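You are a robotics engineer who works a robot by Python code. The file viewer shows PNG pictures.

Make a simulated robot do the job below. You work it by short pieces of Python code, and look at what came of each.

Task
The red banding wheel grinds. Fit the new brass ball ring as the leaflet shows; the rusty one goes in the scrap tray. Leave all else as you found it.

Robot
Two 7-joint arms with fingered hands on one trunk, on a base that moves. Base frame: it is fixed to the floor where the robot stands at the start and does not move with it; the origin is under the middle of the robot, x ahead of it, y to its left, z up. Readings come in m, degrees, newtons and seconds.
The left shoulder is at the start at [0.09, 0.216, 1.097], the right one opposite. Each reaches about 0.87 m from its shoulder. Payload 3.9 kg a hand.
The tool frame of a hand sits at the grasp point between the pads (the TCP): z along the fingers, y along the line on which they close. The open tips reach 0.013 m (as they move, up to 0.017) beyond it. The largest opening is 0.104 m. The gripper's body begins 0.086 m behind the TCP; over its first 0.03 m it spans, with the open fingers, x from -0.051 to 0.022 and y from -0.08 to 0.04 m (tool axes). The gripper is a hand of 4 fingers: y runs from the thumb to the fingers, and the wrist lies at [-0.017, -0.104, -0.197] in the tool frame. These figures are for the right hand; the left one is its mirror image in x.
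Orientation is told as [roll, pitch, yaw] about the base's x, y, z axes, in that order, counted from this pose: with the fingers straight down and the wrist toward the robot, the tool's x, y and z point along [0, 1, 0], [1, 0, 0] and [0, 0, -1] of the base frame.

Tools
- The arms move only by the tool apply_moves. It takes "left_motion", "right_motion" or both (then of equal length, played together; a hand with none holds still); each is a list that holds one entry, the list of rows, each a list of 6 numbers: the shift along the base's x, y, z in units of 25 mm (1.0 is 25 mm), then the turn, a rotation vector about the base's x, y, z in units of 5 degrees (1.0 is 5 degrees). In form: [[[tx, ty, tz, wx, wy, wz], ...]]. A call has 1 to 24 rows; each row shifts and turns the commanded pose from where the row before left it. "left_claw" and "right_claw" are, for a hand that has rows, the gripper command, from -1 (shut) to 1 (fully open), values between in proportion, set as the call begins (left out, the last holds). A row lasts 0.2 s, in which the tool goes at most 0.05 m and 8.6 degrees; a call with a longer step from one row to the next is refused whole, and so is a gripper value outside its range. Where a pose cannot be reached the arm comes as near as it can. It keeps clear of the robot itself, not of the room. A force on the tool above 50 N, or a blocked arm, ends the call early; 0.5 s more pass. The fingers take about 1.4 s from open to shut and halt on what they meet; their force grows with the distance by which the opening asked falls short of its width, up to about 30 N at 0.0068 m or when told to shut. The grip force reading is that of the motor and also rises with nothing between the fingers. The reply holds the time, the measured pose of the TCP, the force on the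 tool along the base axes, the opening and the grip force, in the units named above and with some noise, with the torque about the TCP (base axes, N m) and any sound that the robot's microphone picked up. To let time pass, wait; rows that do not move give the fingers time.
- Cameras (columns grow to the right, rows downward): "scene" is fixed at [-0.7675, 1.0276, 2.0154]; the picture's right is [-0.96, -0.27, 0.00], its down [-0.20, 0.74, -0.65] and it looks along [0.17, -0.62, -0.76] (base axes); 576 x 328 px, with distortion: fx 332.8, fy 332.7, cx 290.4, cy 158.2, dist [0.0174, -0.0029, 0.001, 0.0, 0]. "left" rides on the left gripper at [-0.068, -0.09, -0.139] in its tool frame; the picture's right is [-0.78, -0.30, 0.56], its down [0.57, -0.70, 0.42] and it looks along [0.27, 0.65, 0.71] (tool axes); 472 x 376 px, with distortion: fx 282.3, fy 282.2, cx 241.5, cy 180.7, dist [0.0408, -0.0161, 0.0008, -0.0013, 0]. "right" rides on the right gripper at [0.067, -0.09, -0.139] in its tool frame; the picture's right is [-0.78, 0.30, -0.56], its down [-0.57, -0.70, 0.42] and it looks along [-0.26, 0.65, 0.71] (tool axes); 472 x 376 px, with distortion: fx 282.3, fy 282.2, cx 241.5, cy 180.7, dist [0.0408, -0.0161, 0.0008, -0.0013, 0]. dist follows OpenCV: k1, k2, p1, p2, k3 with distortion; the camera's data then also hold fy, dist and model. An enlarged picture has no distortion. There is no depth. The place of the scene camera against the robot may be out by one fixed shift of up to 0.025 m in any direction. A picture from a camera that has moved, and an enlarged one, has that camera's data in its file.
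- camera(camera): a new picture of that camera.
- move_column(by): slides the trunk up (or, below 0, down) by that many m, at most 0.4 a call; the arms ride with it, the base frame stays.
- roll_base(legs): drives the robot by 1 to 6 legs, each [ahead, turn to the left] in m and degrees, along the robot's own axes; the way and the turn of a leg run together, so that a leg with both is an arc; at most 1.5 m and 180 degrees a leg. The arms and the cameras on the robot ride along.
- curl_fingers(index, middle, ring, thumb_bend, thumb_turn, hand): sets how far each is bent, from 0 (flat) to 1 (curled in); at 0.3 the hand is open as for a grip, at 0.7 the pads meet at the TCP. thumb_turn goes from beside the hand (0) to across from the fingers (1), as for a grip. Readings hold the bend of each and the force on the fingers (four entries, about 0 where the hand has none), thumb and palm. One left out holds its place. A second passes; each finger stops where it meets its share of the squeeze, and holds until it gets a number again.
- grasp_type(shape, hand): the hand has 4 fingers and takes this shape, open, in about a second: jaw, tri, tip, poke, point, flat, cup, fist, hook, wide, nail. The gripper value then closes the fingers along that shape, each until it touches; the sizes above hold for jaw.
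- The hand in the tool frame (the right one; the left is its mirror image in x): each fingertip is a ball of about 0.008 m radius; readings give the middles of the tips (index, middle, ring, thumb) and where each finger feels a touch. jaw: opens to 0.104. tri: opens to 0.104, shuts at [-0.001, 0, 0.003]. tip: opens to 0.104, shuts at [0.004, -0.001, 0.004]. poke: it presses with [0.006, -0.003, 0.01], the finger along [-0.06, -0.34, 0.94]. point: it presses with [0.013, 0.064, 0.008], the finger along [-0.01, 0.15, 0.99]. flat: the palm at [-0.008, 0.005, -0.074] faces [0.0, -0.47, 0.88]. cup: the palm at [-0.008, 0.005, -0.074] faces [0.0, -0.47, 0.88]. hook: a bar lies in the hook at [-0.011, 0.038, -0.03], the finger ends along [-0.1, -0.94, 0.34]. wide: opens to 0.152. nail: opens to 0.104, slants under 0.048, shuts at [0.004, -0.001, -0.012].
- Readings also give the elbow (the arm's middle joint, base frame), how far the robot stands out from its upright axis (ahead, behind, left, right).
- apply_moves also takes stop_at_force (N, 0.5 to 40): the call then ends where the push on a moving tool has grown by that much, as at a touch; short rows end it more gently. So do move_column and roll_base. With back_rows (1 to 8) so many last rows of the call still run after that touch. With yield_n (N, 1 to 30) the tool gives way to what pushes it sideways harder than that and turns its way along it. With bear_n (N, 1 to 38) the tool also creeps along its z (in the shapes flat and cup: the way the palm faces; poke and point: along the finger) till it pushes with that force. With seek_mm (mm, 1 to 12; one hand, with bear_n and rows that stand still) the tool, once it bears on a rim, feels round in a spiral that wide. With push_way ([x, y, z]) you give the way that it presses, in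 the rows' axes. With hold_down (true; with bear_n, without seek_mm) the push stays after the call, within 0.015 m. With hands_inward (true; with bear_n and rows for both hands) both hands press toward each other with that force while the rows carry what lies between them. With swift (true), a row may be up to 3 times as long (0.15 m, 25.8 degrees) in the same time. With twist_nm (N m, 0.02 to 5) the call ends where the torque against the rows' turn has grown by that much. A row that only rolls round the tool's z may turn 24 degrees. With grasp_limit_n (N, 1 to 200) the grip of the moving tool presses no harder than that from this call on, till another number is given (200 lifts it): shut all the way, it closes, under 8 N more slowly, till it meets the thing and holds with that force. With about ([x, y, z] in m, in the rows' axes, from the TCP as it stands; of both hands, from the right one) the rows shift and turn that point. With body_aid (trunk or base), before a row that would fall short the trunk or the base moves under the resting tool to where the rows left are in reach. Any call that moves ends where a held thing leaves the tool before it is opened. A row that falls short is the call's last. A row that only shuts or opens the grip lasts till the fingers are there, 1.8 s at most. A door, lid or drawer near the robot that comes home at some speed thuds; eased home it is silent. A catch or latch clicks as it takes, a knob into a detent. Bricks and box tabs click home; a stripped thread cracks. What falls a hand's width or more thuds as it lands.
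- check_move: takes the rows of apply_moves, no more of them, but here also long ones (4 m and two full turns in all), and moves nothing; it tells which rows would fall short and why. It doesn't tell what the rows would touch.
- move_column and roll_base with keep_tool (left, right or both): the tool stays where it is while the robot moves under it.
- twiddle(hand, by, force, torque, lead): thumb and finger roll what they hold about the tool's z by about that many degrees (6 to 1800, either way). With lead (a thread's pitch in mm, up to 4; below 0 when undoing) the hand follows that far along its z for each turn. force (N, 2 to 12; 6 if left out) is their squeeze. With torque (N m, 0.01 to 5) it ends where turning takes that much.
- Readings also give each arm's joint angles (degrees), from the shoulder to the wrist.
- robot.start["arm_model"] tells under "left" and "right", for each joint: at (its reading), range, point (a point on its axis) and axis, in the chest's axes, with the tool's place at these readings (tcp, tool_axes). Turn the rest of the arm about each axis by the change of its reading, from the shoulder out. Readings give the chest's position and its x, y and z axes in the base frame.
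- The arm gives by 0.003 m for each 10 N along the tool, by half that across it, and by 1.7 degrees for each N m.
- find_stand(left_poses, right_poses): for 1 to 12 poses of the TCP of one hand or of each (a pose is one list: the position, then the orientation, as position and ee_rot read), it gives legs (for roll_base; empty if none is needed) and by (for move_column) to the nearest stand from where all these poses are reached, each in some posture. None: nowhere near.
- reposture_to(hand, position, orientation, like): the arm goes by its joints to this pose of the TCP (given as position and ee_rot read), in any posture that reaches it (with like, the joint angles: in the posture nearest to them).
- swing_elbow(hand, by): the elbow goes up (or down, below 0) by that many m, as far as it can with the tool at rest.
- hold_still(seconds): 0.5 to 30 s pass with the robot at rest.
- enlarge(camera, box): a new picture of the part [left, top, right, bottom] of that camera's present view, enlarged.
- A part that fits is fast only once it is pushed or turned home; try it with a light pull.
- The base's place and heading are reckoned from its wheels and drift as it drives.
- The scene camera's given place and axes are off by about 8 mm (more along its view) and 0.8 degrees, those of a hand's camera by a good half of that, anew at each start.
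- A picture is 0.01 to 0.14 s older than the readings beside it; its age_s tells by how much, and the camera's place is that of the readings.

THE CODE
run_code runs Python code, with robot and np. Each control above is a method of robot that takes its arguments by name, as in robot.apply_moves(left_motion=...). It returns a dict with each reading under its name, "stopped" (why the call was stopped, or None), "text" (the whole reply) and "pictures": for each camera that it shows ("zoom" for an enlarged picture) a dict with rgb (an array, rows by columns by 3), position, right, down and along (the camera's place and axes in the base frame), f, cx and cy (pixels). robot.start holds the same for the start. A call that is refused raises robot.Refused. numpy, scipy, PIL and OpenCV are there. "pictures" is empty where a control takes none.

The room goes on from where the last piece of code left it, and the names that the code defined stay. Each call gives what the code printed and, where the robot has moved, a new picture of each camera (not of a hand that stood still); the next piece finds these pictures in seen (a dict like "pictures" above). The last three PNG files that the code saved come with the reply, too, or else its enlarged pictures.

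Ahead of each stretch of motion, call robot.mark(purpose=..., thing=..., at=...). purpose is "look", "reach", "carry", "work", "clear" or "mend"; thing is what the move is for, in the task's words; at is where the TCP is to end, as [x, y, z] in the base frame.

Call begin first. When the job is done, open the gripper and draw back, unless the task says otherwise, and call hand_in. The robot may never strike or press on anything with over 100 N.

Request:
begin()

```text
The code runs in /workdir/runs/start0.
time: 0.0
left_position: [0.6069, -0.0087, 1.0805]
left_ee_rot: [0.0, 0.1, 0.1]
left_force: [-0.9, -1.0, 0.2]
left_ft_torque: [0.0, 0.0, -0.04]
left_grip_width: 0.1038
left_finger_force: 0.1
left_shape: jaw
left_bend: [0.3, 0.3, 0.3, 0.3, 0.98]
left_finger forces: [0.0, 0.0, 0.0, 0.0, 0.1, 0.1]
left_fingertips: [[-0.0112, 0.0589, 0.0023], [0.0107, 0.0602, 0.0037], [0.0351, 0.0603, 0.0006], [0.0, -0.0607, 0.0007]]
left_joint angles: [103.9, 46.2, -67.6, 78.3, -103.0, 85.4, -125.3]
left_elbow: [0.3489, 0.3058, 1.1972]
right_position: [0.2777, -0.4224, 0.9742]
right_ee_rot: [-0.1, 0.1, 0.1]
right_force: [-0.1, -0.2, -0.6]
right_ft_torque: [0.01, -0.01, 0.03]
right_grip_width: 0.1038
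right_finger_force: 0.1
right_shape: jaw
right_bend: [0.3, 0.3, 0.3, 0.3, 0.98]
right_finger forces: [0.0, 0.0, 0.0, 0.0, 0.0, 0.0]
right_fingertips: [[0.0122, 0.0592, 0.003], [-0.0109, 0.0597, 0.0041], [-0.0344, 0.0596, 0.0004], [-0.0004, -0.0592, 0.0012]]
right_joint angles: [-18.6, 40.2, 71.4, 133.0, -102.0, 112.0, 172.2]
right_elbow: [-0.0093, -0.4263, 0.8803]
trunk travel left (down, up): [-0.525, 0.415]
robot x, y, heading: [-0.0013, -0.0002, 0.1]
stands out: [0.684, 0.235, 0.373, 0.541]
chest position: [-0.0029, -0.0008, 1.0712]
chest axes: [[1.0, 0.0, -0.0001], [0.0, 1.0, 0.0001], [0.0001, -0.0001, 1.0]]
at 0 s; pictures: scene, right, left
```

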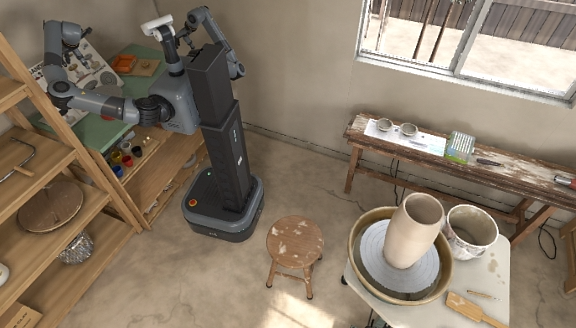

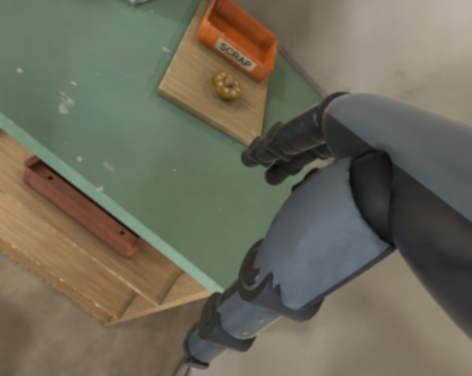

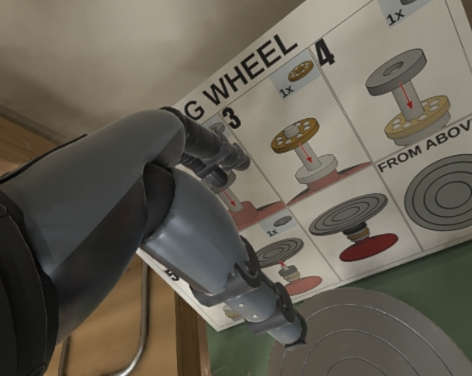

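```python
import numpy as np, cv2
from PIL import Image
def save(p,name,scale=1):
    im=Image.fromarray(np.asarray(p['rgb']).astype(np.uint8))
    if scale!=1: im=im.resize((int(im.width*scale),int(im.height*scale)),Image.LANCZOS)
    im.save(name)
print(robot.start.keys())
for k,p in robot.start['pictures'].items():
    print(k,{a:(np.round(b,4).tolist() if not isinstance(b,str) else b) for a,b in p.items() if a!='rgb'})
r=robot.enlarge(camera='scene',box=[20,20,190,170]); save(r['pictures']['zoom'],'a.png')
print(r['pictures']['zoom']['rgb'].shape)
r=robot.enlarge(camera='left',box=[130,0,472,330]); save(r['pictures']['zoom'],'b.png')
r=robot.enlarge(camera='right',box=[120,0,320,160]); save(r['pictures']['zoom'],'c.png')
print(robot.start['arm_model'])
```

```text
dict_keys(['stopped', 'text', 'time', 'left_position', 'left_ee_rot', 'left_force', 'left_ft_torque', 'left_grip_width', 'left_finger_force', 'left_shape', 'left_bend', 'left_finger forces', 'left_fingertips', 'left_joint angles', 'left_elbow', 'right_position', 'right_ee_rot', 'right_force', 'right_ft_torque', 'right_grip_width', 'right_finger_force', 'right_shape', 'right_bend', 'right_finger forces', 'right_fingertips', 'right_joint angles', 'right_elbow', 'trunk travel left (down, up)', 'robot x, y, heading', 'stands out', 'chest position', 'chest axes', 'pictures', 'arm_model'])
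scene {'position': [-0.7675, 1.0276, 2.0154], 'right': [-0.9636, -0.2672, 0.0], 'down': [-0.2039, 0.7354, -0.6462], 'along': [0.1727, -0.6227, -0.7631], 'f': 332.8, 'cx': 290.4, 'cy': 158.2, 'fy': 332.7, 'dist': [0.0174, -0.0029, 0.001, 0.0, 0.0], 'model': 'radial', 'age_s': 0.11}
right {'position': [0.1882, -0.3551, 1.1127], 'right': [0.2963, -0.7757, 0.5572], 'down': [-0.7001, -0.5732, -0.4257], 'along': [0.6496, -0.264, -0.7129], 'f': 282.3, 'cx': 241.5, 'cy': 180.7, 'fy': 282.2, 'dist': [0.0408, -0.0161, 0.0008, -0.0013, 0.0], 'model': 'radial', 'age_s': 0.028}
left {'position': [0.5157, -0.0747, 1.2211], 'right': [-0.2958, -0.7763, -0.5566], 'down': [-0.7013, 0.5721, -0.4252], 'along': [0.6486, 0.2646, -0.7137], 'f': 282.3, 'cx': 241.5, 'cy': 180.7, 'fy': 282.2, 'dist': [0.0408, -0.0161, 0.0008, -0.0013, 0.0], 'model': 'radial', 'age_s': 0.035}
(326, 576, 3)
{'left': {'at': [103.88, 46.17, -67.58, 78.27, -103.05, 85.39, -125.33], 'range': [[-66.0, 170.0], [-23.0, 147.0], [-147.0, 147.0], [2.0, 144.0], [-164.0, 164.0], [-115.0, 115.0], [-172.0, 172.0]], 'point': [[0.0699, 0.1537, 0.0001], [0.0898, 0.2157, 0.0244], [0.1635, 0.2504, 0.0542], [0.3456, 0.3044, 0.1302], [0.4238, 0.2329, 0.1698], [0.5016, 0.0088, 0.2051], [0.5347, 0.0088, 0.1612]], 'axis': [[0.0, -0.9554, -0.2954], [-0.2399, -0.2868, 0.9275], [-0.8492, -0.4009, -0.3437], [0.4012, -0.0668, -0.9136], [-0.5087, 0.8132, -0.2828], [0.6515, 0.5784, 0.491], [-0.6019, 0.0, 0.7986]], 'slides': [False, False, False, False, False, False, False], 'tcp': [0.606, -0.008, 0.0086], 'tool_axes': [[-0.0001, 1.0, -0.0001], [1.0, 0.0001, 0.0001], [0.0001, -0.0001, -1.0]]}, 'right': {'at': [-18.63, 40.2, 71.38, 132.96, -102.0, 111.99, 172.2], 'range': [[-66.0, 170.0], [-23.0, 147.0], [-147.0, 147.0], [2.0, 144.0], [-164.0, 164.0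], [-115.0, 115.0], [-172.0, 172.0]], 'point': [[0.0699, -0.1534, 0.0001], [0.0633, -0.2226, 0.0011], [0.0378, -0.2774, -0.0611], [-0.0092, -0.4278, -0.1916], [0.0484, -0.4707, -0.1043], [0.1729, -0.4388, 0.0982], [0.206, -0.4388, 0.0543]], 'axis': [[0.0, -0.9553, 0.2956], [-0.9476, 0.0944, 0.305], [-0.2939, -0.6314, -0.7176], [-0.8582, -0.1562, 0.4889], [0.5083, -0.1257, 0.852], [0.1083, 0.9908, 0.0815], [0.6019, -0.0001, -0.7986]], 'slides': [False, False, False, False, False, False, False], 'tcp': [0.2773, -0.4221, -0.0983], 'tool_axes': [[-0.0001, 1.0, -0.0002], [1.0, 0.0001, 0.0001], [0.0001, -0.0002, -1.0]]}}
at 0 s; pictures: a.png, b.png, c.png
```

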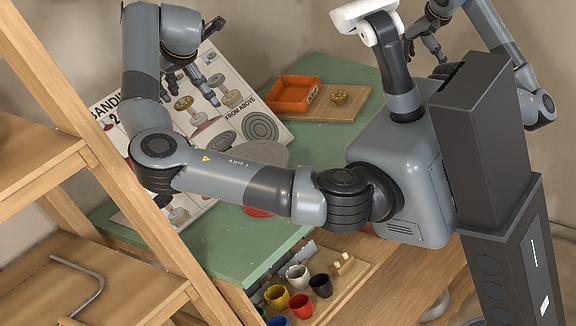

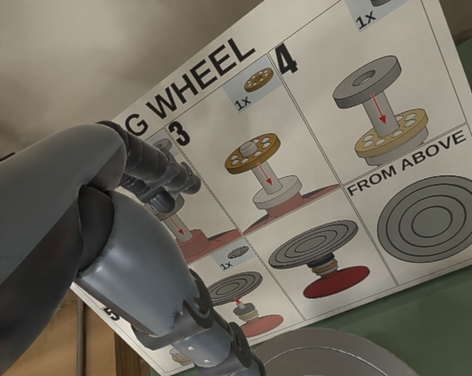

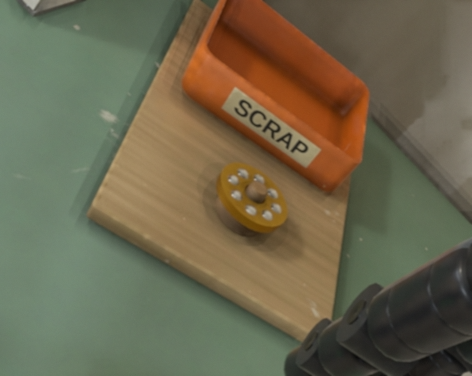

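```python
r=robot.enlarge(camera='scene',box=[35,35,125,105]); save(r['pictures']['zoom'],'a.png',2)
print({a:(np.round(b,4).tolist() if not isinstance(b,str) else b) for a,b in r['pictures']['zoom'].items() if a!='rgb'})
r=robot.enlarge(camera='scene',box=[90,40,170,90]); save(r['pictures']['zoom'],'b.png',2)
r=robot.enlarge(camera='left',box=[110,170,370,376]); save(r['pictures']['zoom'],'c.png',2)
```

```text
{'position': [-0.7675, 1.0276, 2.0154], 'right': [-0.9636, -0.2672, 0.0], 'down': [-0.2039, 0.7354, -0.6462], 'along': [0.1727, -0.6227, -0.7631], 'f': 1556.7, 'cx': 1264.5, 'cy': 573.9, 'age_s': 0.11}
at 0 s; pictures: a.png, b.png, c.png
```

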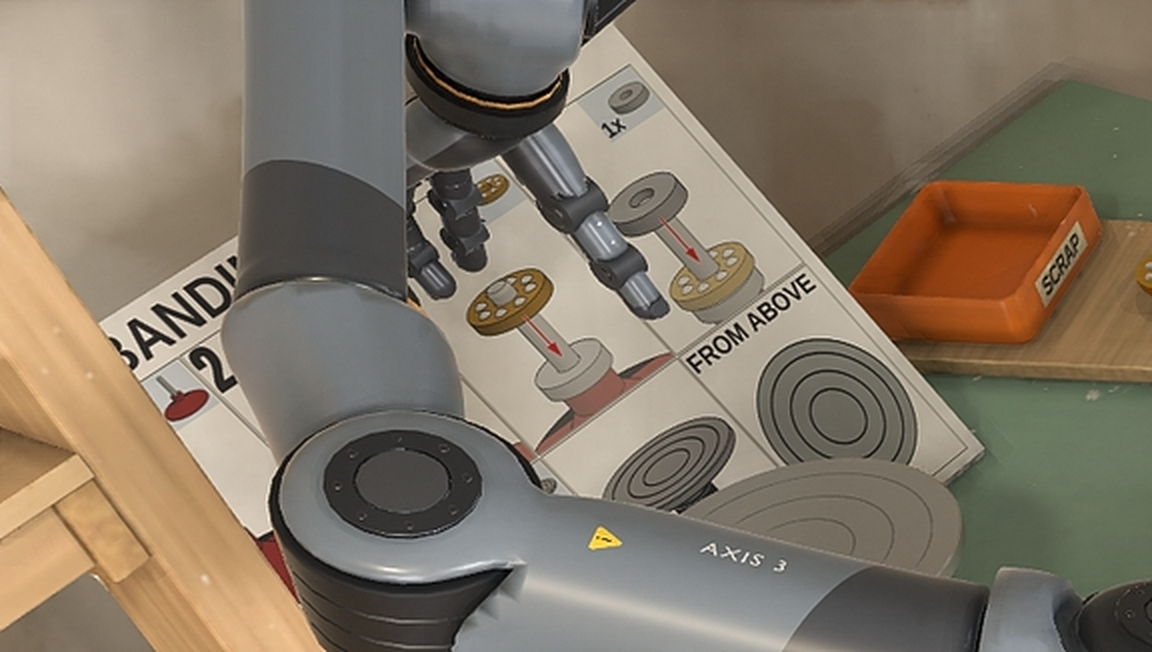

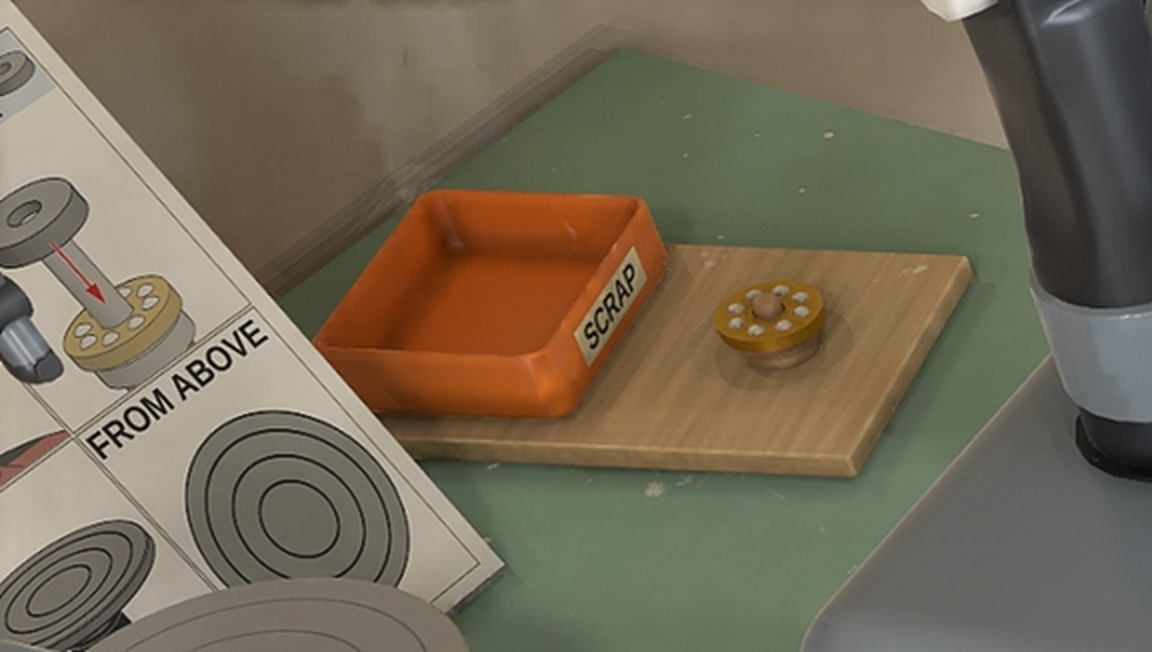

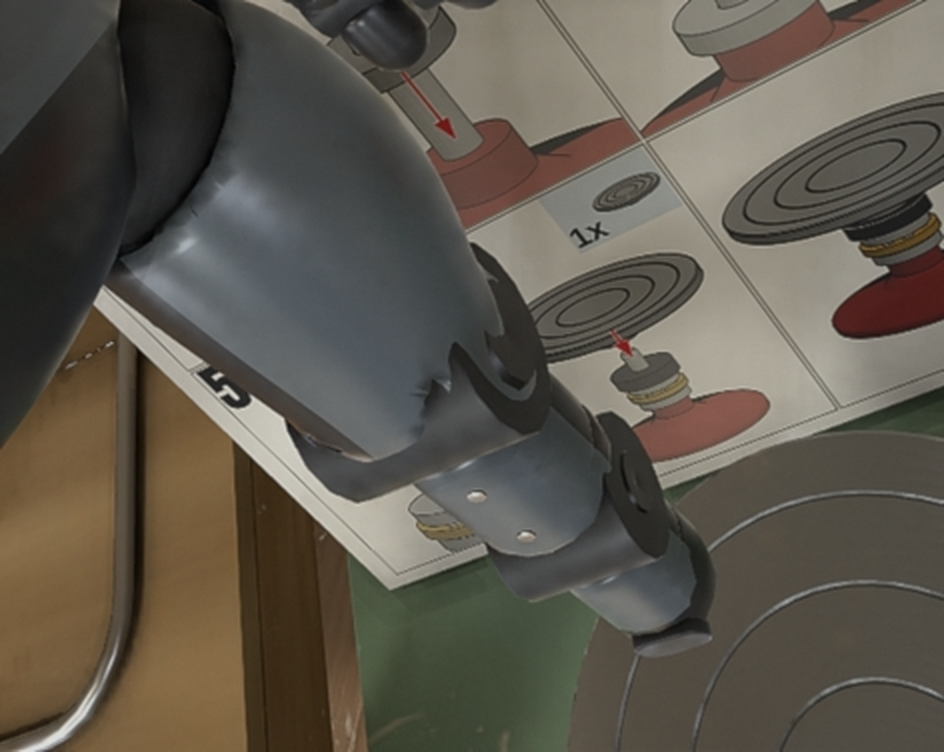

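```python
r=robot.enlarge(camera='scene',box=[45,95,115,145]); save(r['pictures']['zoom'],'a.png',2)
r=robot.enlarge(camera='left',box=[280,170,420,290]); save(r['pictures']['zoom'],'b.png',2)
r=robot.enlarge(camera='right',box=[60,0,220,80]); save(r['pictures']['zoom'],'c.png',2)
```

```text
at 0 s; pictures: a.png, b.png, c.png
```

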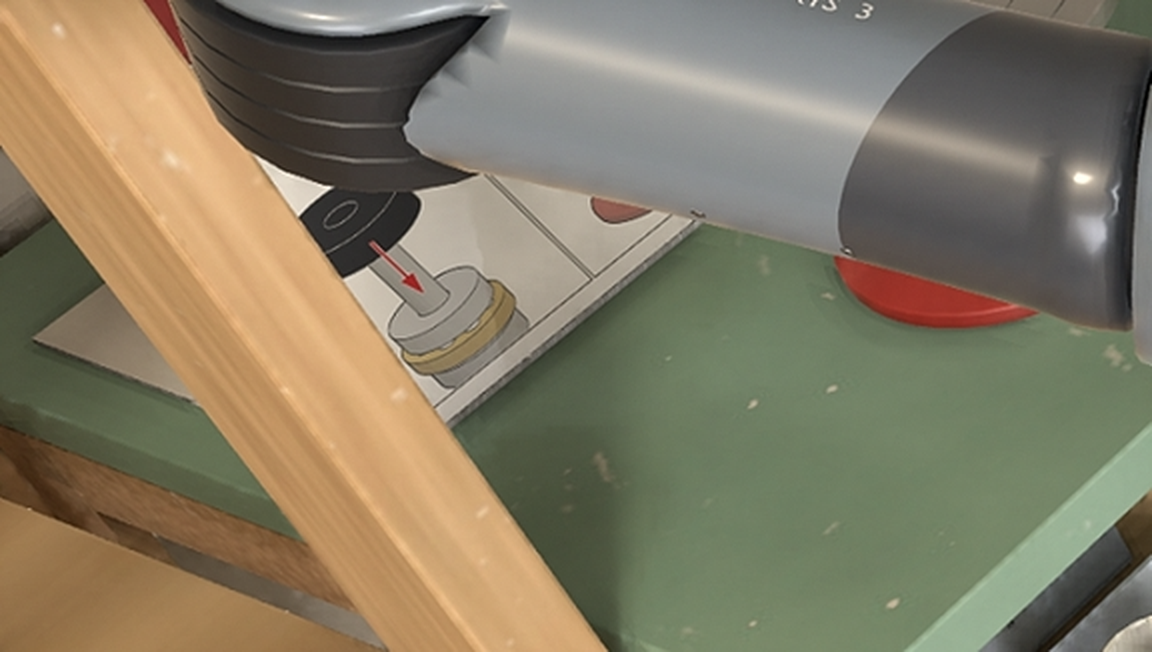

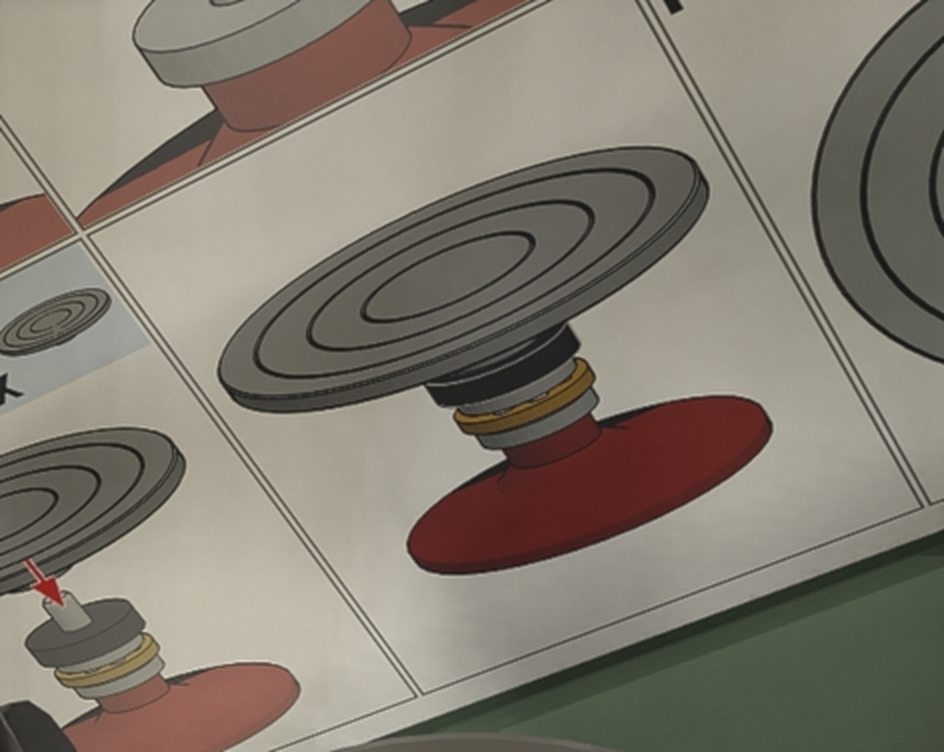

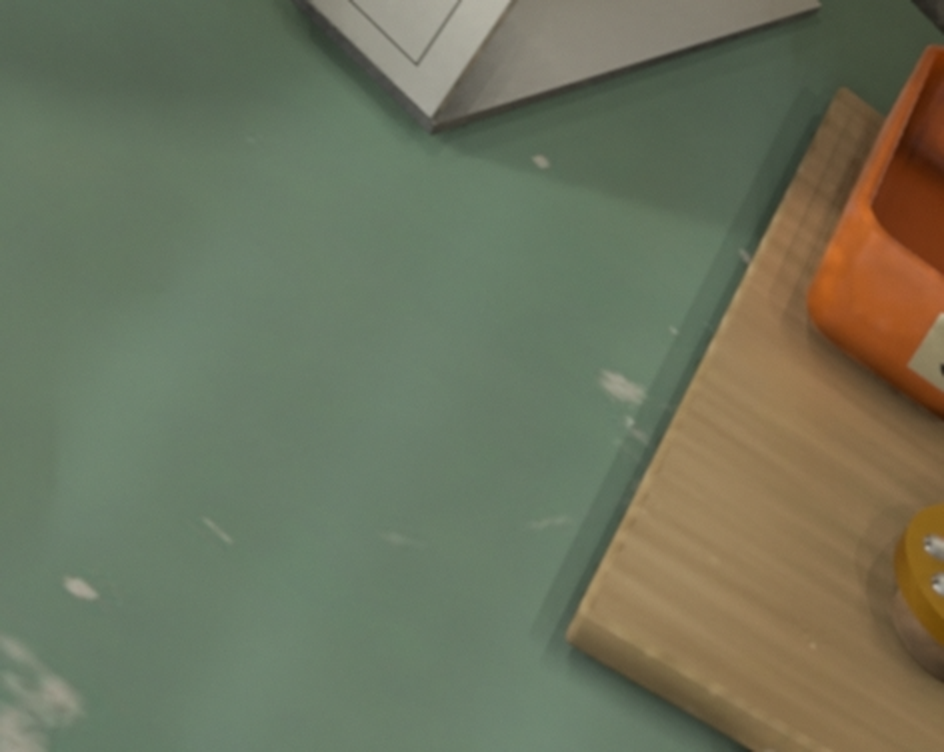

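```python
def ray(p,u,v):
    f=p['f']; fy=p.get('fy',f) or f
    if p.get('dist') is not None and np.any(p['dist']):
        K=np.array([[f,0,p['cx']],[0,fy,p['cy']],[0,0,1.]])
        x,y=cv2.undistortPoints(np.array([[[u,v]]],float),K,np.array(p['dist'],float))[0,0]
    else: x,y=(u-p['cx'])/f,(v-p['cy'])/fy
    d=np.array(p['along'])+x*np.array(p['right'])+y*np.array(p['down'])
    return np.array(p['position'],float),d/np.linalg.norm(d)
def proj(p,X):
    X=np.atleast_2d(np.array(X,float))-np.array(p['position'])
    c=np.stack([X@np.array(p['right']),X@np.array(p['down']),X@np.array(p['along'])],1)
    f=p['f']; fy=p.get('fy',f) or f
    K=np.array([[f,0,p['cx']],[0,fy,p['cy']],[0,0,1.]])
    d=np.array(p['dist'],float) if p.get('dist') is not None else np.zeros(5)
    return cv2.projectPoints(c,np.zeros(3),np.zeros(3),K,d)[0][:,0]
def tri(*rs):
    A=np.zeros((3,3));b=np.zeros(3)
    for o,d in rs:
        M=np.eye(3)-np.outer(d,d);A+=M;b+=M@o
    X=np.linalg.solve(A,b)
    return X,[float(np.linalg.norm(np.cross(X-o,d))) for o,d in rs]
def onz(p,u,v,z):
    o,d=ray(p,u,v); return o+d*(z-o[2])/d[2]
def Z(cam,box,name=None,s=2):
    p=robot.enlarge(camera=cam,box=box)['pictures']['zoom']
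    if name: save(p,name,s)
    return p
np.set_printoptions(precision=4,suppress=True)
S1=Z('scene',[90,40,170,90]); R1=Z('right',[120,0,320,160]); R2=Z('right',[60,0,220,80])
S2=Z('scene',[35,35,125,105]); L1=Z('left',[130,0,472,330]); S3=Z('scene',[45,95,115,145]); L2=Z('left',[110,170,370,376])
h=lambda x:(x+.5)/2-.5
print('peg',tri(ray(S1,h(767),h(300)),ray(R1,257,188)))
print('board near-left top',tri(ray(S1,h(853),h(460)),ray(R1,90,209)))
print('leaflet corner',tri(ray(S1,h(503),h(568)),ray(R2,h(433),h(118))))
print('leaflet top right',)
print('leaflet bottom left',tri(ray(S3,h(445),h(422)),ray(L2,h(393),h(587))))
P=robot.start['pictures']
Z('left',[250,256,472,376],'a.png'); Z('scene',[70,75,130,125],'b.png'); Z('right',[190,55,260,115],'c.png')
```

```text
peg (array([ 0.4996, -0.364 ,  0.8976]), [0.0070588808898027966, 0.007058880889802923])
board near-left top (array([ 0.4386, -0.307 ,  0.8646]), [0.009709294023612808, 0.009709294023612534])
leaflet corner (array([ 0.5522, -0.2088,  0.8552]), [0.008753718414083456, 0.008753718414083735])
leaflet top right
leaflet bottom left (array([0.6266, 0.1732, 0.8487]), [0.0176979486875916, 0.01769794868759148])
at 0 s; pictures: a.png, b.png, c.png
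```

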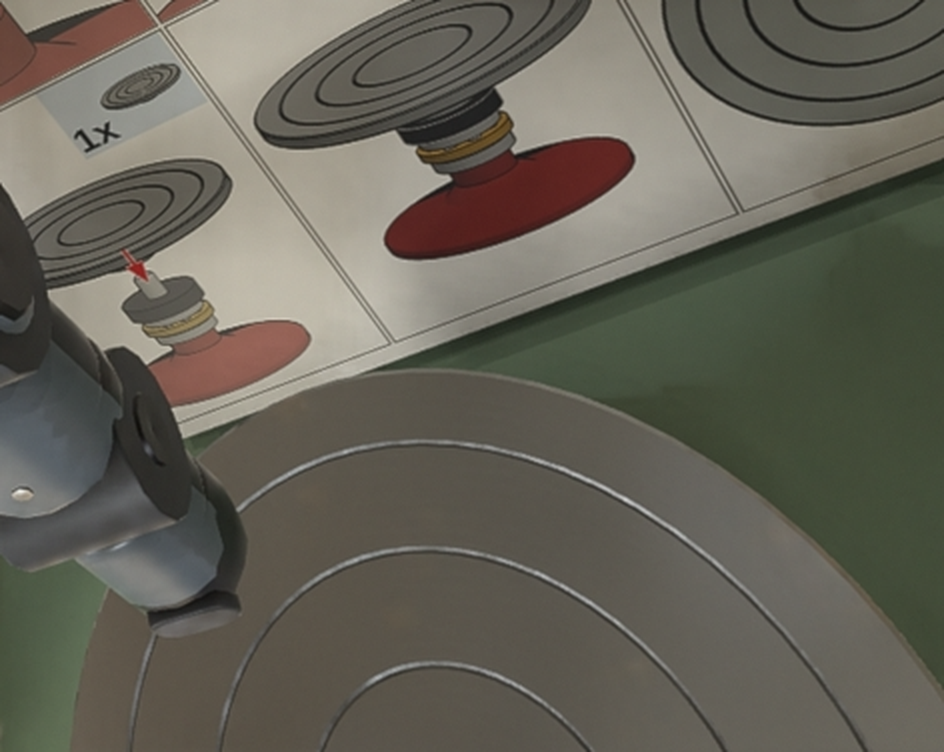

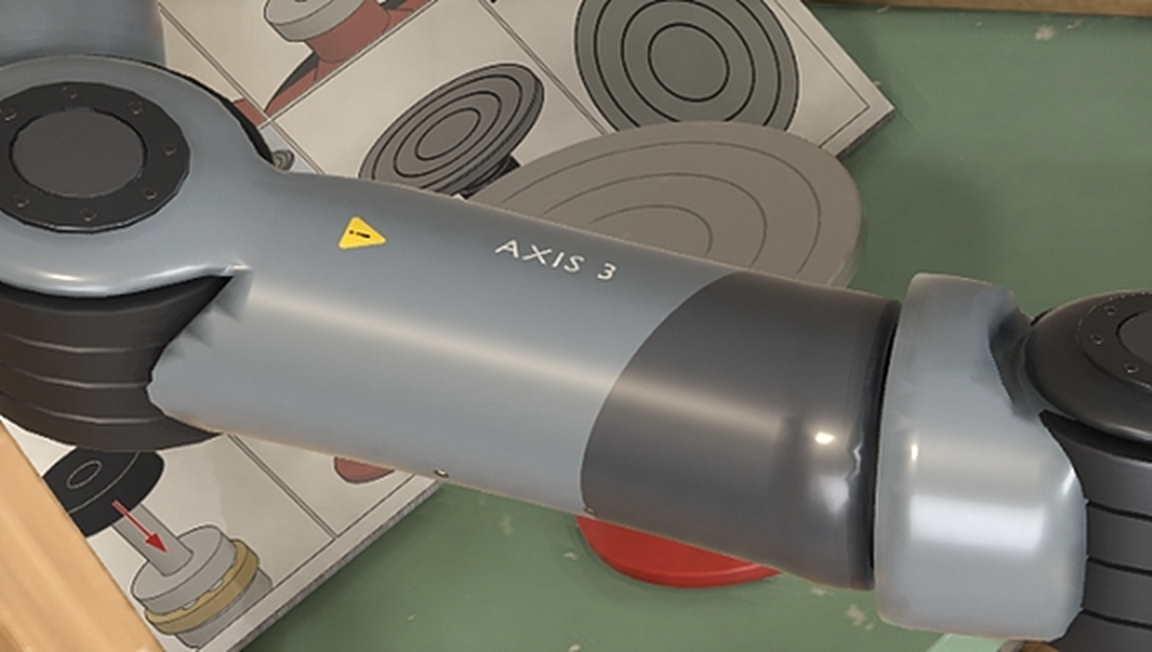

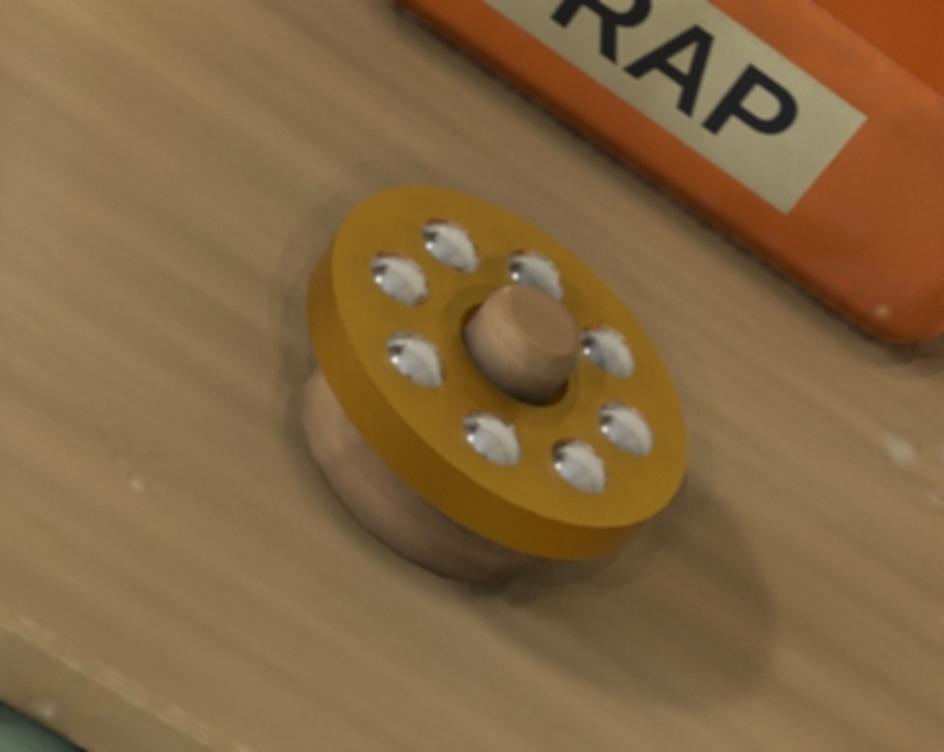

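```python
from scipy.spatial.transform import Rotation as Rot
from scipy.optimize import least_squares
R0=np.array([[0,1,0],[1,0,0],[0,0,-1.]]).T
def RM(e): return Rot.from_euler('xyz',e,degrees=True).as_matrix()@R0
def EU(R): return Rot.from_matrix(R@R0.T).as_euler('xyz',degrees=True)
st=robot.start
def tips(st,hd): return np.array(st[hd+'_position'])+np.array(st[hd+'_fingertips'])@RM(st[hd+'_ee_rot']).T
from PIL import ImageDraw
def overlay(p,pts,name,s=2,col=(255,0,0),r=3):
    im=Image.fromarray(np.asarray(p['rgb']).astype(np.uint8)); im=im.resize((im.width*s,im.height*s),Image.LANCZOS)
    d=ImageDraw.Draw(im)
    for u,v in proj(p,pts):
        u=(u+.5)*s-.5;v=(v+.5)*s-.5
        d.ellipse([u-r,v-r,u+r,v+r],outline=col)
    im.save(name)
overlay(S2,tips(st,'left'),'a.png')
S4=Z('scene',[130,15,210,65]); overlay(S4,tips(st,'right'),'b.png')
L3=Z('left',[250,256,472,376]); S5=Z('scene',[70,75,130,125])
Lr=[(75,745),(82,670),(103,600),(200,455),(300,392),(400,369),(500,375),(600,402),(700,452),(800,530),(880,610),(940,685)]
Sr=[(470,197),(520,165),(600,135),(700,122),(780,131),(835,160),(860,210),(845,262)]
for z in [0.93,0.95,0.97,0.99,1.01]:
    out=[]
    for p,pts in((L3,Lr),(S5,Sr)):
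        X=np.array([onz(p,h(u),h(v),z) for u,v in pts])
        s=least_squares(lambda c:np.hypot(X[:,0]-c[0],X[:,1]-c[1])-c[2],[X[:,0].mean(),X[:,1].mean(),.1])
        out.append((s.x,np.round(np.std(s.fun),4)))
    print(z,out)
Sb=[(578,520),(590,550),(630,575),(690,586),(740,583),(778,573)]
X=np.array([onz(S5,h(u),h(v),0.85) for u,v in Sb])
s=least_squares(lambda c:np.hypot(X[:,0]-c[0],X[:,1]-c[1])-c[2],[X[:,0].mean()+.03,X[:,1].mean()-.03,.1]);print(s.x)
overlay(P['left'],tips(st,'left'),'c.png')
```

```text
0.93 [(array([0.5126, 0.0127, 0.0859]), np.float64(0.0003)), (array([ 0.5009, -0.0136,  0.0851]), np.float64(0.0004))]
0.95 [(array([0.5128, 0.0067, 0.08  ]), np.float64(0.0002)), (array([0.4775, 0.0056, 0.0835]), np.float64(0.0004))]
0.97 [(array([0.513 , 0.0007, 0.0741]), np.float64(0.0002)), (array([0.4541, 0.0248, 0.082 ]), np.float64(0.0004))]
0.99 [(array([ 0.5132, -0.0053,  0.0682]), np.float64(0.0002)), (array([0.4308, 0.044 , 0.0804]), np.float64(0.0004))]
1.01 [(array([ 0.5134, -0.0113,  0.0623]), np.float64(0.0002)), (array([0.4074, 0.0632, 0.0788]), np.float64(0.0004))]
[0.4648 0.0133 0.0653]
at 0 s; pictures: a.png, b.png, c.png
```

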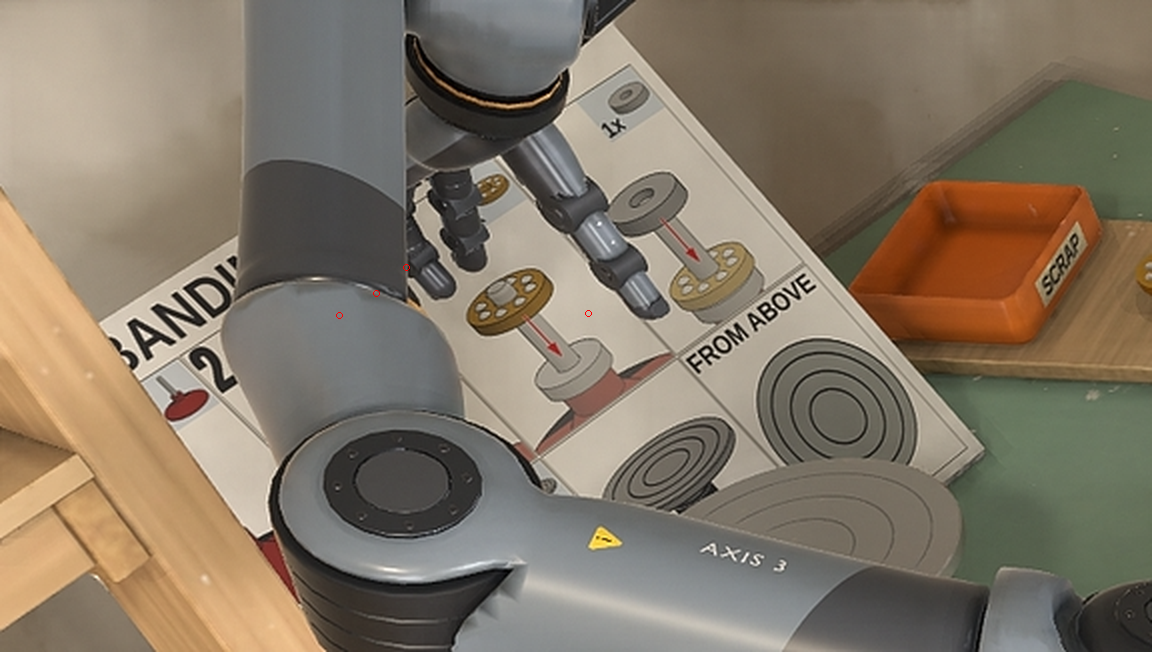

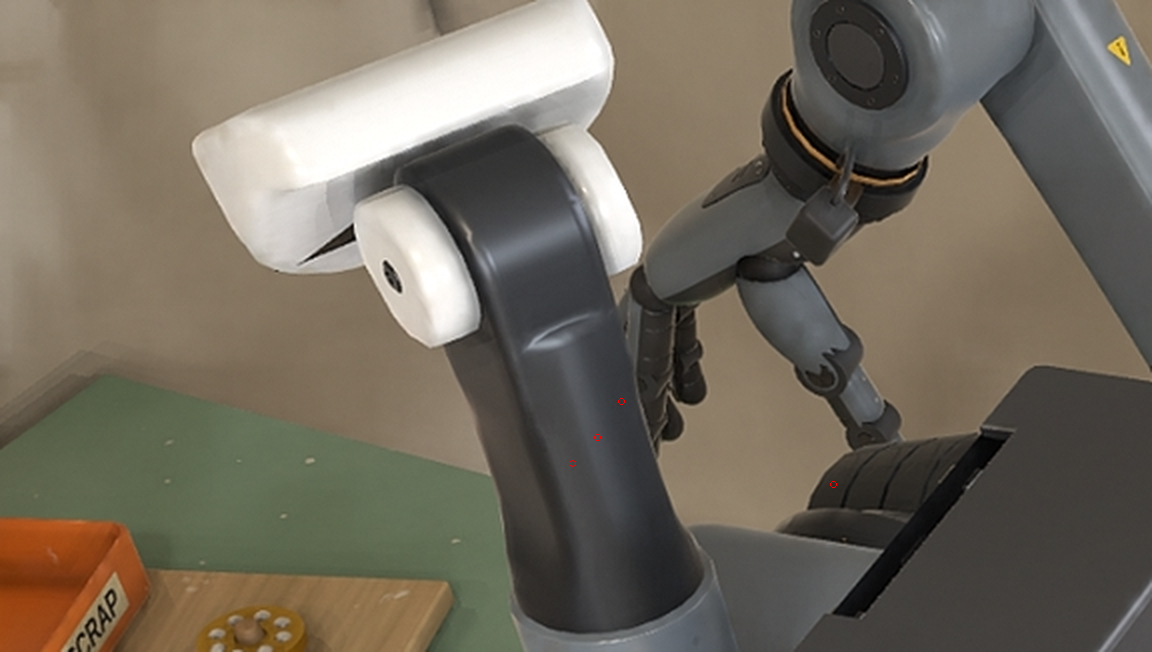

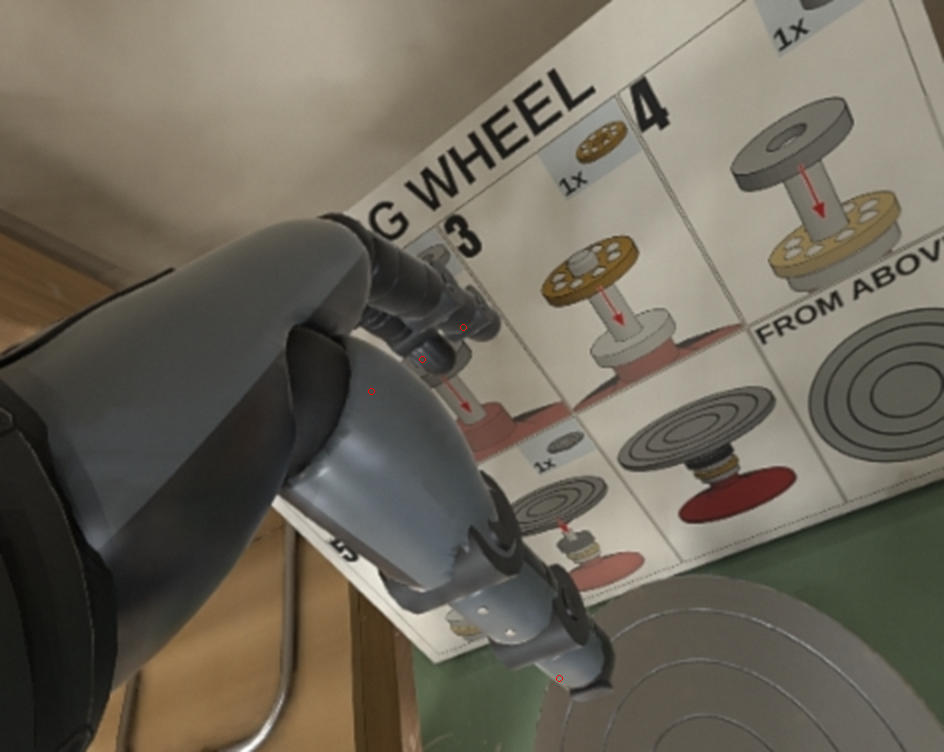

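```python
def corr(p,c):
    # c: 3 shift (cam axes) + 3 rot (cam axes)
    A=np.array([p['right'],p['down'],p['along']],float).T
    U,_,Vt=np.linalg.svd(A);A=U@Vt
    q=dict(p); q['position']=np.array(p['position'])+A@c[:3]
    B=A@Rot.from_rotvec(c[3:]).as_matrix()
    q['right'],q['down'],q['along']=B.T
    return q
tl=tips(st,'left');tr=tips(st,'right')
obsS=[(S2,tl[3],(h(651),h(302))),(S2,tl[0],(h(470),h(255))),(S2,tl[1],(h(438),h(283))),(S4,tr[0],(h(690),h(389))),(S4,tr[1],(h(667),h(425)))]
def f(c):
    r=[(proj(corr(p,c),X)[0]-uv)/1.5 for p,X,uv in obsS]
    return np.r_[np.concatenate(r),c[:3]/0.015,c[3:]/0.012]
cS=least_squares(f,np.zeros(6)).x;print(cS,f(cS))
print('peg',tri(ray(corr(S1,cS),h(767),h(300)),ray(R1,257,188)))
print('board near-left top',tri(ray(corr(S1,cS),h(853),h(460)),ray(R1,90,209)))
print('leaflet corner',tri(ray(corr(S1,cS),h(503),h(568)),ray(R2,h(433),h(118))))
print('leaflet bottom left',tri(ray(corr(S3,cS),h(445),h(422)),ray(L2,h(393),h(587))))
def plan(p,z,x0,x1,y0,y1,res=0.001,grid=0.05):
    xs=np.arange(x1,x0,-res);ys=np.arange(y1,y0,-res)
    Y,X=np.meshgrid(ys,xs)
    uv=proj(p,np.c_[X.ravel(),Y.ravel(),np.full(X.size,z)]).reshape(*X.shape,2).astype(np.float32)
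    im=cv2.remap(np.asarray(p['rgb']).astype(np.uint8),uv[...,0],uv[...,1],cv2.INTER_CUBIC)
    im=Image.fromarray(im);d=ImageDraw.Draw(im)
    if grid:
      for x in np.arange(np.ceil(x0/grid)*grid,x1,grid):
        d.line([0,(x1-x)/res,im.width,(x1-x)/res],fill=(255,255,0));d.text((2,(x1-x)/res),'%.3f'%x,fill=(255,255,255))
      for y in np.arange(np.ceil(y0/grid)*grid,y1,grid):
        d.line([(y1-y)/res,0,(y1-y)/res,im.height],fill=(255,255,0));d.text(((y1-y)/res+2,2),'%.3f'%y,fill=(255,255,255))
    return im
S6=Z('scene',[10,30,190,170])
plan(corr(S6,cS),0.84,0.15,0.95,-0.7,0.6,0.001,0.1).save('a.png')
Z('scene',[0,20,160,240],'b.png')
```

```text
[-0.0259 -0.006   0.0363 -0.0112 -0.0172  0.0115] [  0.7076  -1.0914  -0.1089   0.2112   0.6736  -0.2401  -8.6133  10.943
   7.4532 -10.1058  -1.7243  -0.3972   2.4179  -0.937   -1.4373   0.9566]
peg (array([ 0.5562, -0.3665,  0.8653]), [0.0026683433778080844, 0.0026683433778079595])
board near-left top (array([ 0.4825, -0.3002,  0.8367]), [2.3448485509966692e-05, 2.3448485510209452e-05])
leaflet corner (array([ 0.5918, -0.1958,  0.8372]), [0.001311843510718224, 0.0013118435107181104])
leaflet bottom left (array([0.6411, 0.1858, 0.8491]), [0.0017423752915363224, 0.001742375291536415])
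at 0 s; pictures: a.png, b.png
```

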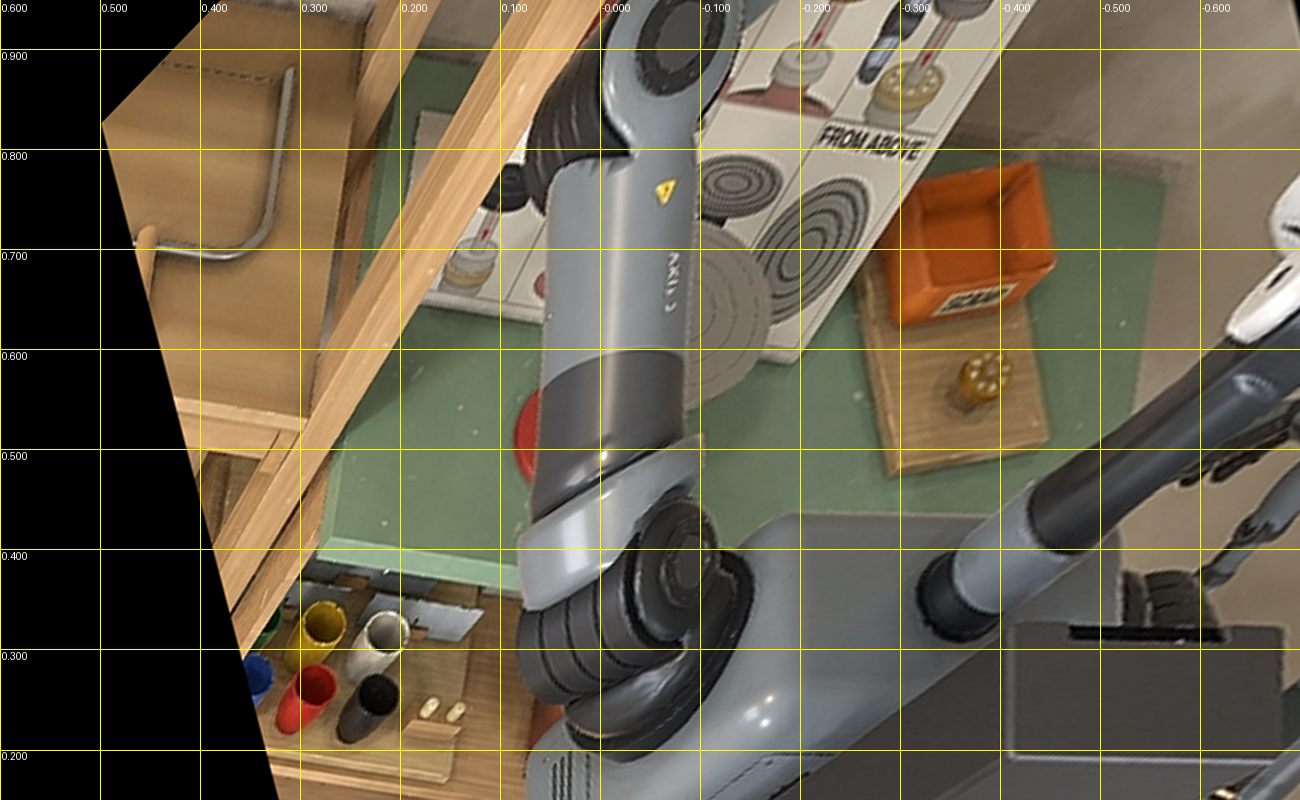

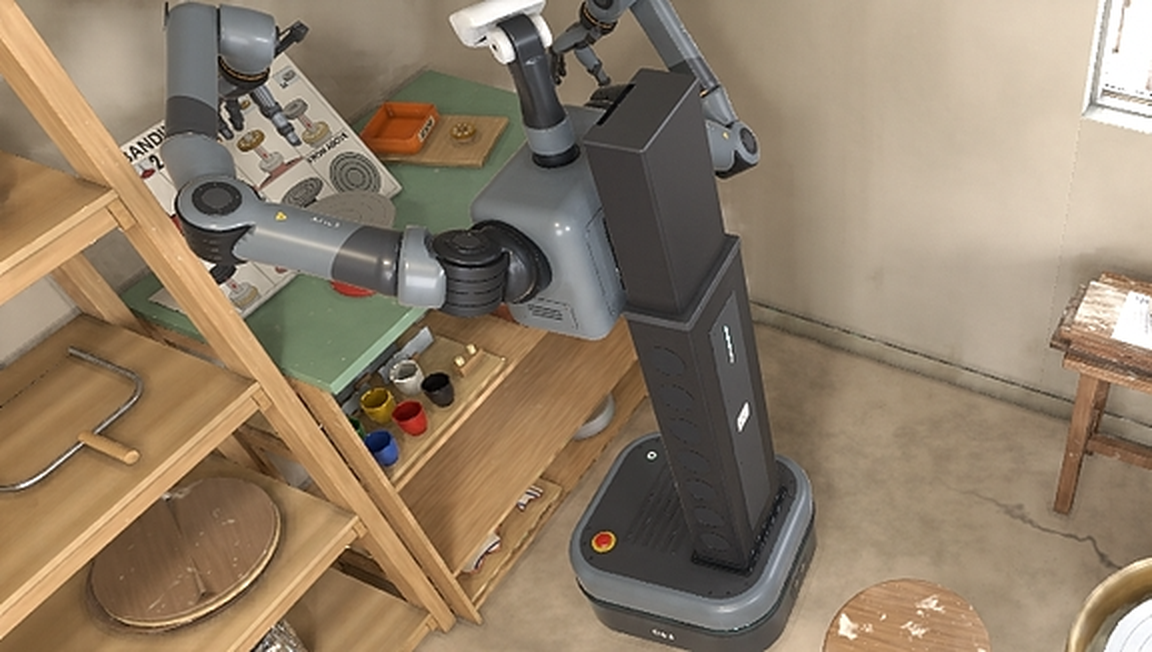

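```python
obsS=obsS[:3]+[(S4,tr[0],(h(690),h(389)))]
def f(c):
    r=[(proj(corr(p,c),X)[0]-uv)/2 for p,X,uv in obsS]
    return np.r_[np.concatenate(r),c[:3]/0.015,c[3:]/0.012]
cS=least_squares(f,np.zeros(6)).x;print(cS,f(cS), proj(corr(S4,cS),tr)*2)
S7=corr(Z('scene',[0,20,160,240]),cS)
foot=onz(S7,h(468),h(618),0);print('post foot',foot, 'bench foot',onz(S7,h(440),h(630),0))
for z in [0.3,0.6,0.9,1.2,1.5]: print(z,proj(S7,[foot[0],foot[1],z])*2)
print('peg',tri(ray(corr(S1,cS),h(767),h(300)),ray(R1,257,188)))
print('board near-left top',tri(ray(corr(S1,cS),h(853),h(460)),ray(R1,90,209)))
print('leaflet corner',tri(ray(corr(S1,cS),h(503),h(568)),ray(R2,h(433),h(118))))
print('leaflet bottom left',tri(ray(corr(S3,cS),h(445),h(422)),ray(L2,h(393),h(587))))
for z in [0.91,0.92,0.93,0.94,0.95]:
    out=[]
    for p,pts in ((L3,Lr),(corr(S5,cS),Sr)):
        X=np.array([onz(p,h(u),h(v),z) for u,v in pts])
        s=least_squares(lambda c:np.hypot(X[:,0]-c[0],X[:,1]-c[1])-c[2],[X[:,0].mean(),X[:,1].mean(),.1])
        out.append((s.x,np.round(np.std(s.fun),4)))
    print(z,out)
for z in [.83,.84,.85]:
  X=np.array([onz(corr(S5,cS),h(u),h(v),z) for u,v in Sb])
  s=least_squares(lambda c:np.hypot(X[:,0]-c[0],X[:,1]-c[1])-c[2],[X[:,0].mean()+.03,X[:,1].mean()-.03,.1]);print(z,s.x)
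save(robot.camera(camera='scene')['pictures']['scene'],'a.png',2)
```

```text
[-0.0299 -0.0249  0.0661 -0.0251 -0.028   0.0198] [ 1.2278 -1.4206  0.1529 -0.2424  0.7366 -0.3231 -2.0002  1.4856 -1.9955
 -1.658   4.4049 -2.0905 -2.3301  1.6473] [[681.4991 394.4423]
 [706.7993 366.2113]
 [730.1358 327.9198]
 [950.3974 408.2458]]
post foot [0.537  0.2628 0.    ] bench foot [0.5824 0.3049 0.    ]
0.3 [[412.0662 547.8702]]
0.6 [[341.7999 459.6096]]
0.9 [[249.8285 344.0855]]
1.2 [[124.2582 186.3582]]
1.5 [[-57.4372 -41.8673]]
peg (array([ 0.5705, -0.3667,  0.8543]), [0.00396820806050818, 0.003968208060508184])
board near-left top (array([ 0.4942, -0.2981,  0.8268]), [0.0007349807756501853, 0.0007349807756504166])
leaflet corner (array([ 0.6003, -0.1927,  0.8321]), [0.0007633557088602608, 0.0007633557088605516])
leaflet bottom left (array([0.6424, 0.1854, 0.8531]), [0.0012369518095946565, 0.0012369518095947027])
0.91 [(array([0.5124, 0.0187, 0.0918]), np.float64(0.0003)), (array([ 0.5597, -0.0048,  0.0882]), np.float64(0.0007))]
0.92 [(array([0.5125, 0.0157, 0.0889]), np.float64(0.0003)), (array([0.5477, 0.0044, 0.0873]), np.float64(0.0007))]
0.93 [(array([0.5126, 0.0127, 0.0859]), np.float64(0.0003)), (array([0.5358, 0.0135, 0.0865]), np.float64(0.0007))]
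0.94 [(array([0.5127, 0.0097, 0.083 ]), np.float64(0.0003)), (array([0.5238, 0.0227, 0.0857]), np.float64(0.0007))]
0.95 [(array([0.5128, 0.0067, 0.08  ]), np.float64(0.0002)), (array([0.5118, 0.0318, 0.0849]), np.float64(0.0006))]
0.83 [0.5282 0.0108 0.0688]
0.84 [0.5173 0.0192 0.0682]
0.85 [0.5065 0.0276 0.0676]
at 0 s; pictures: a.png
```

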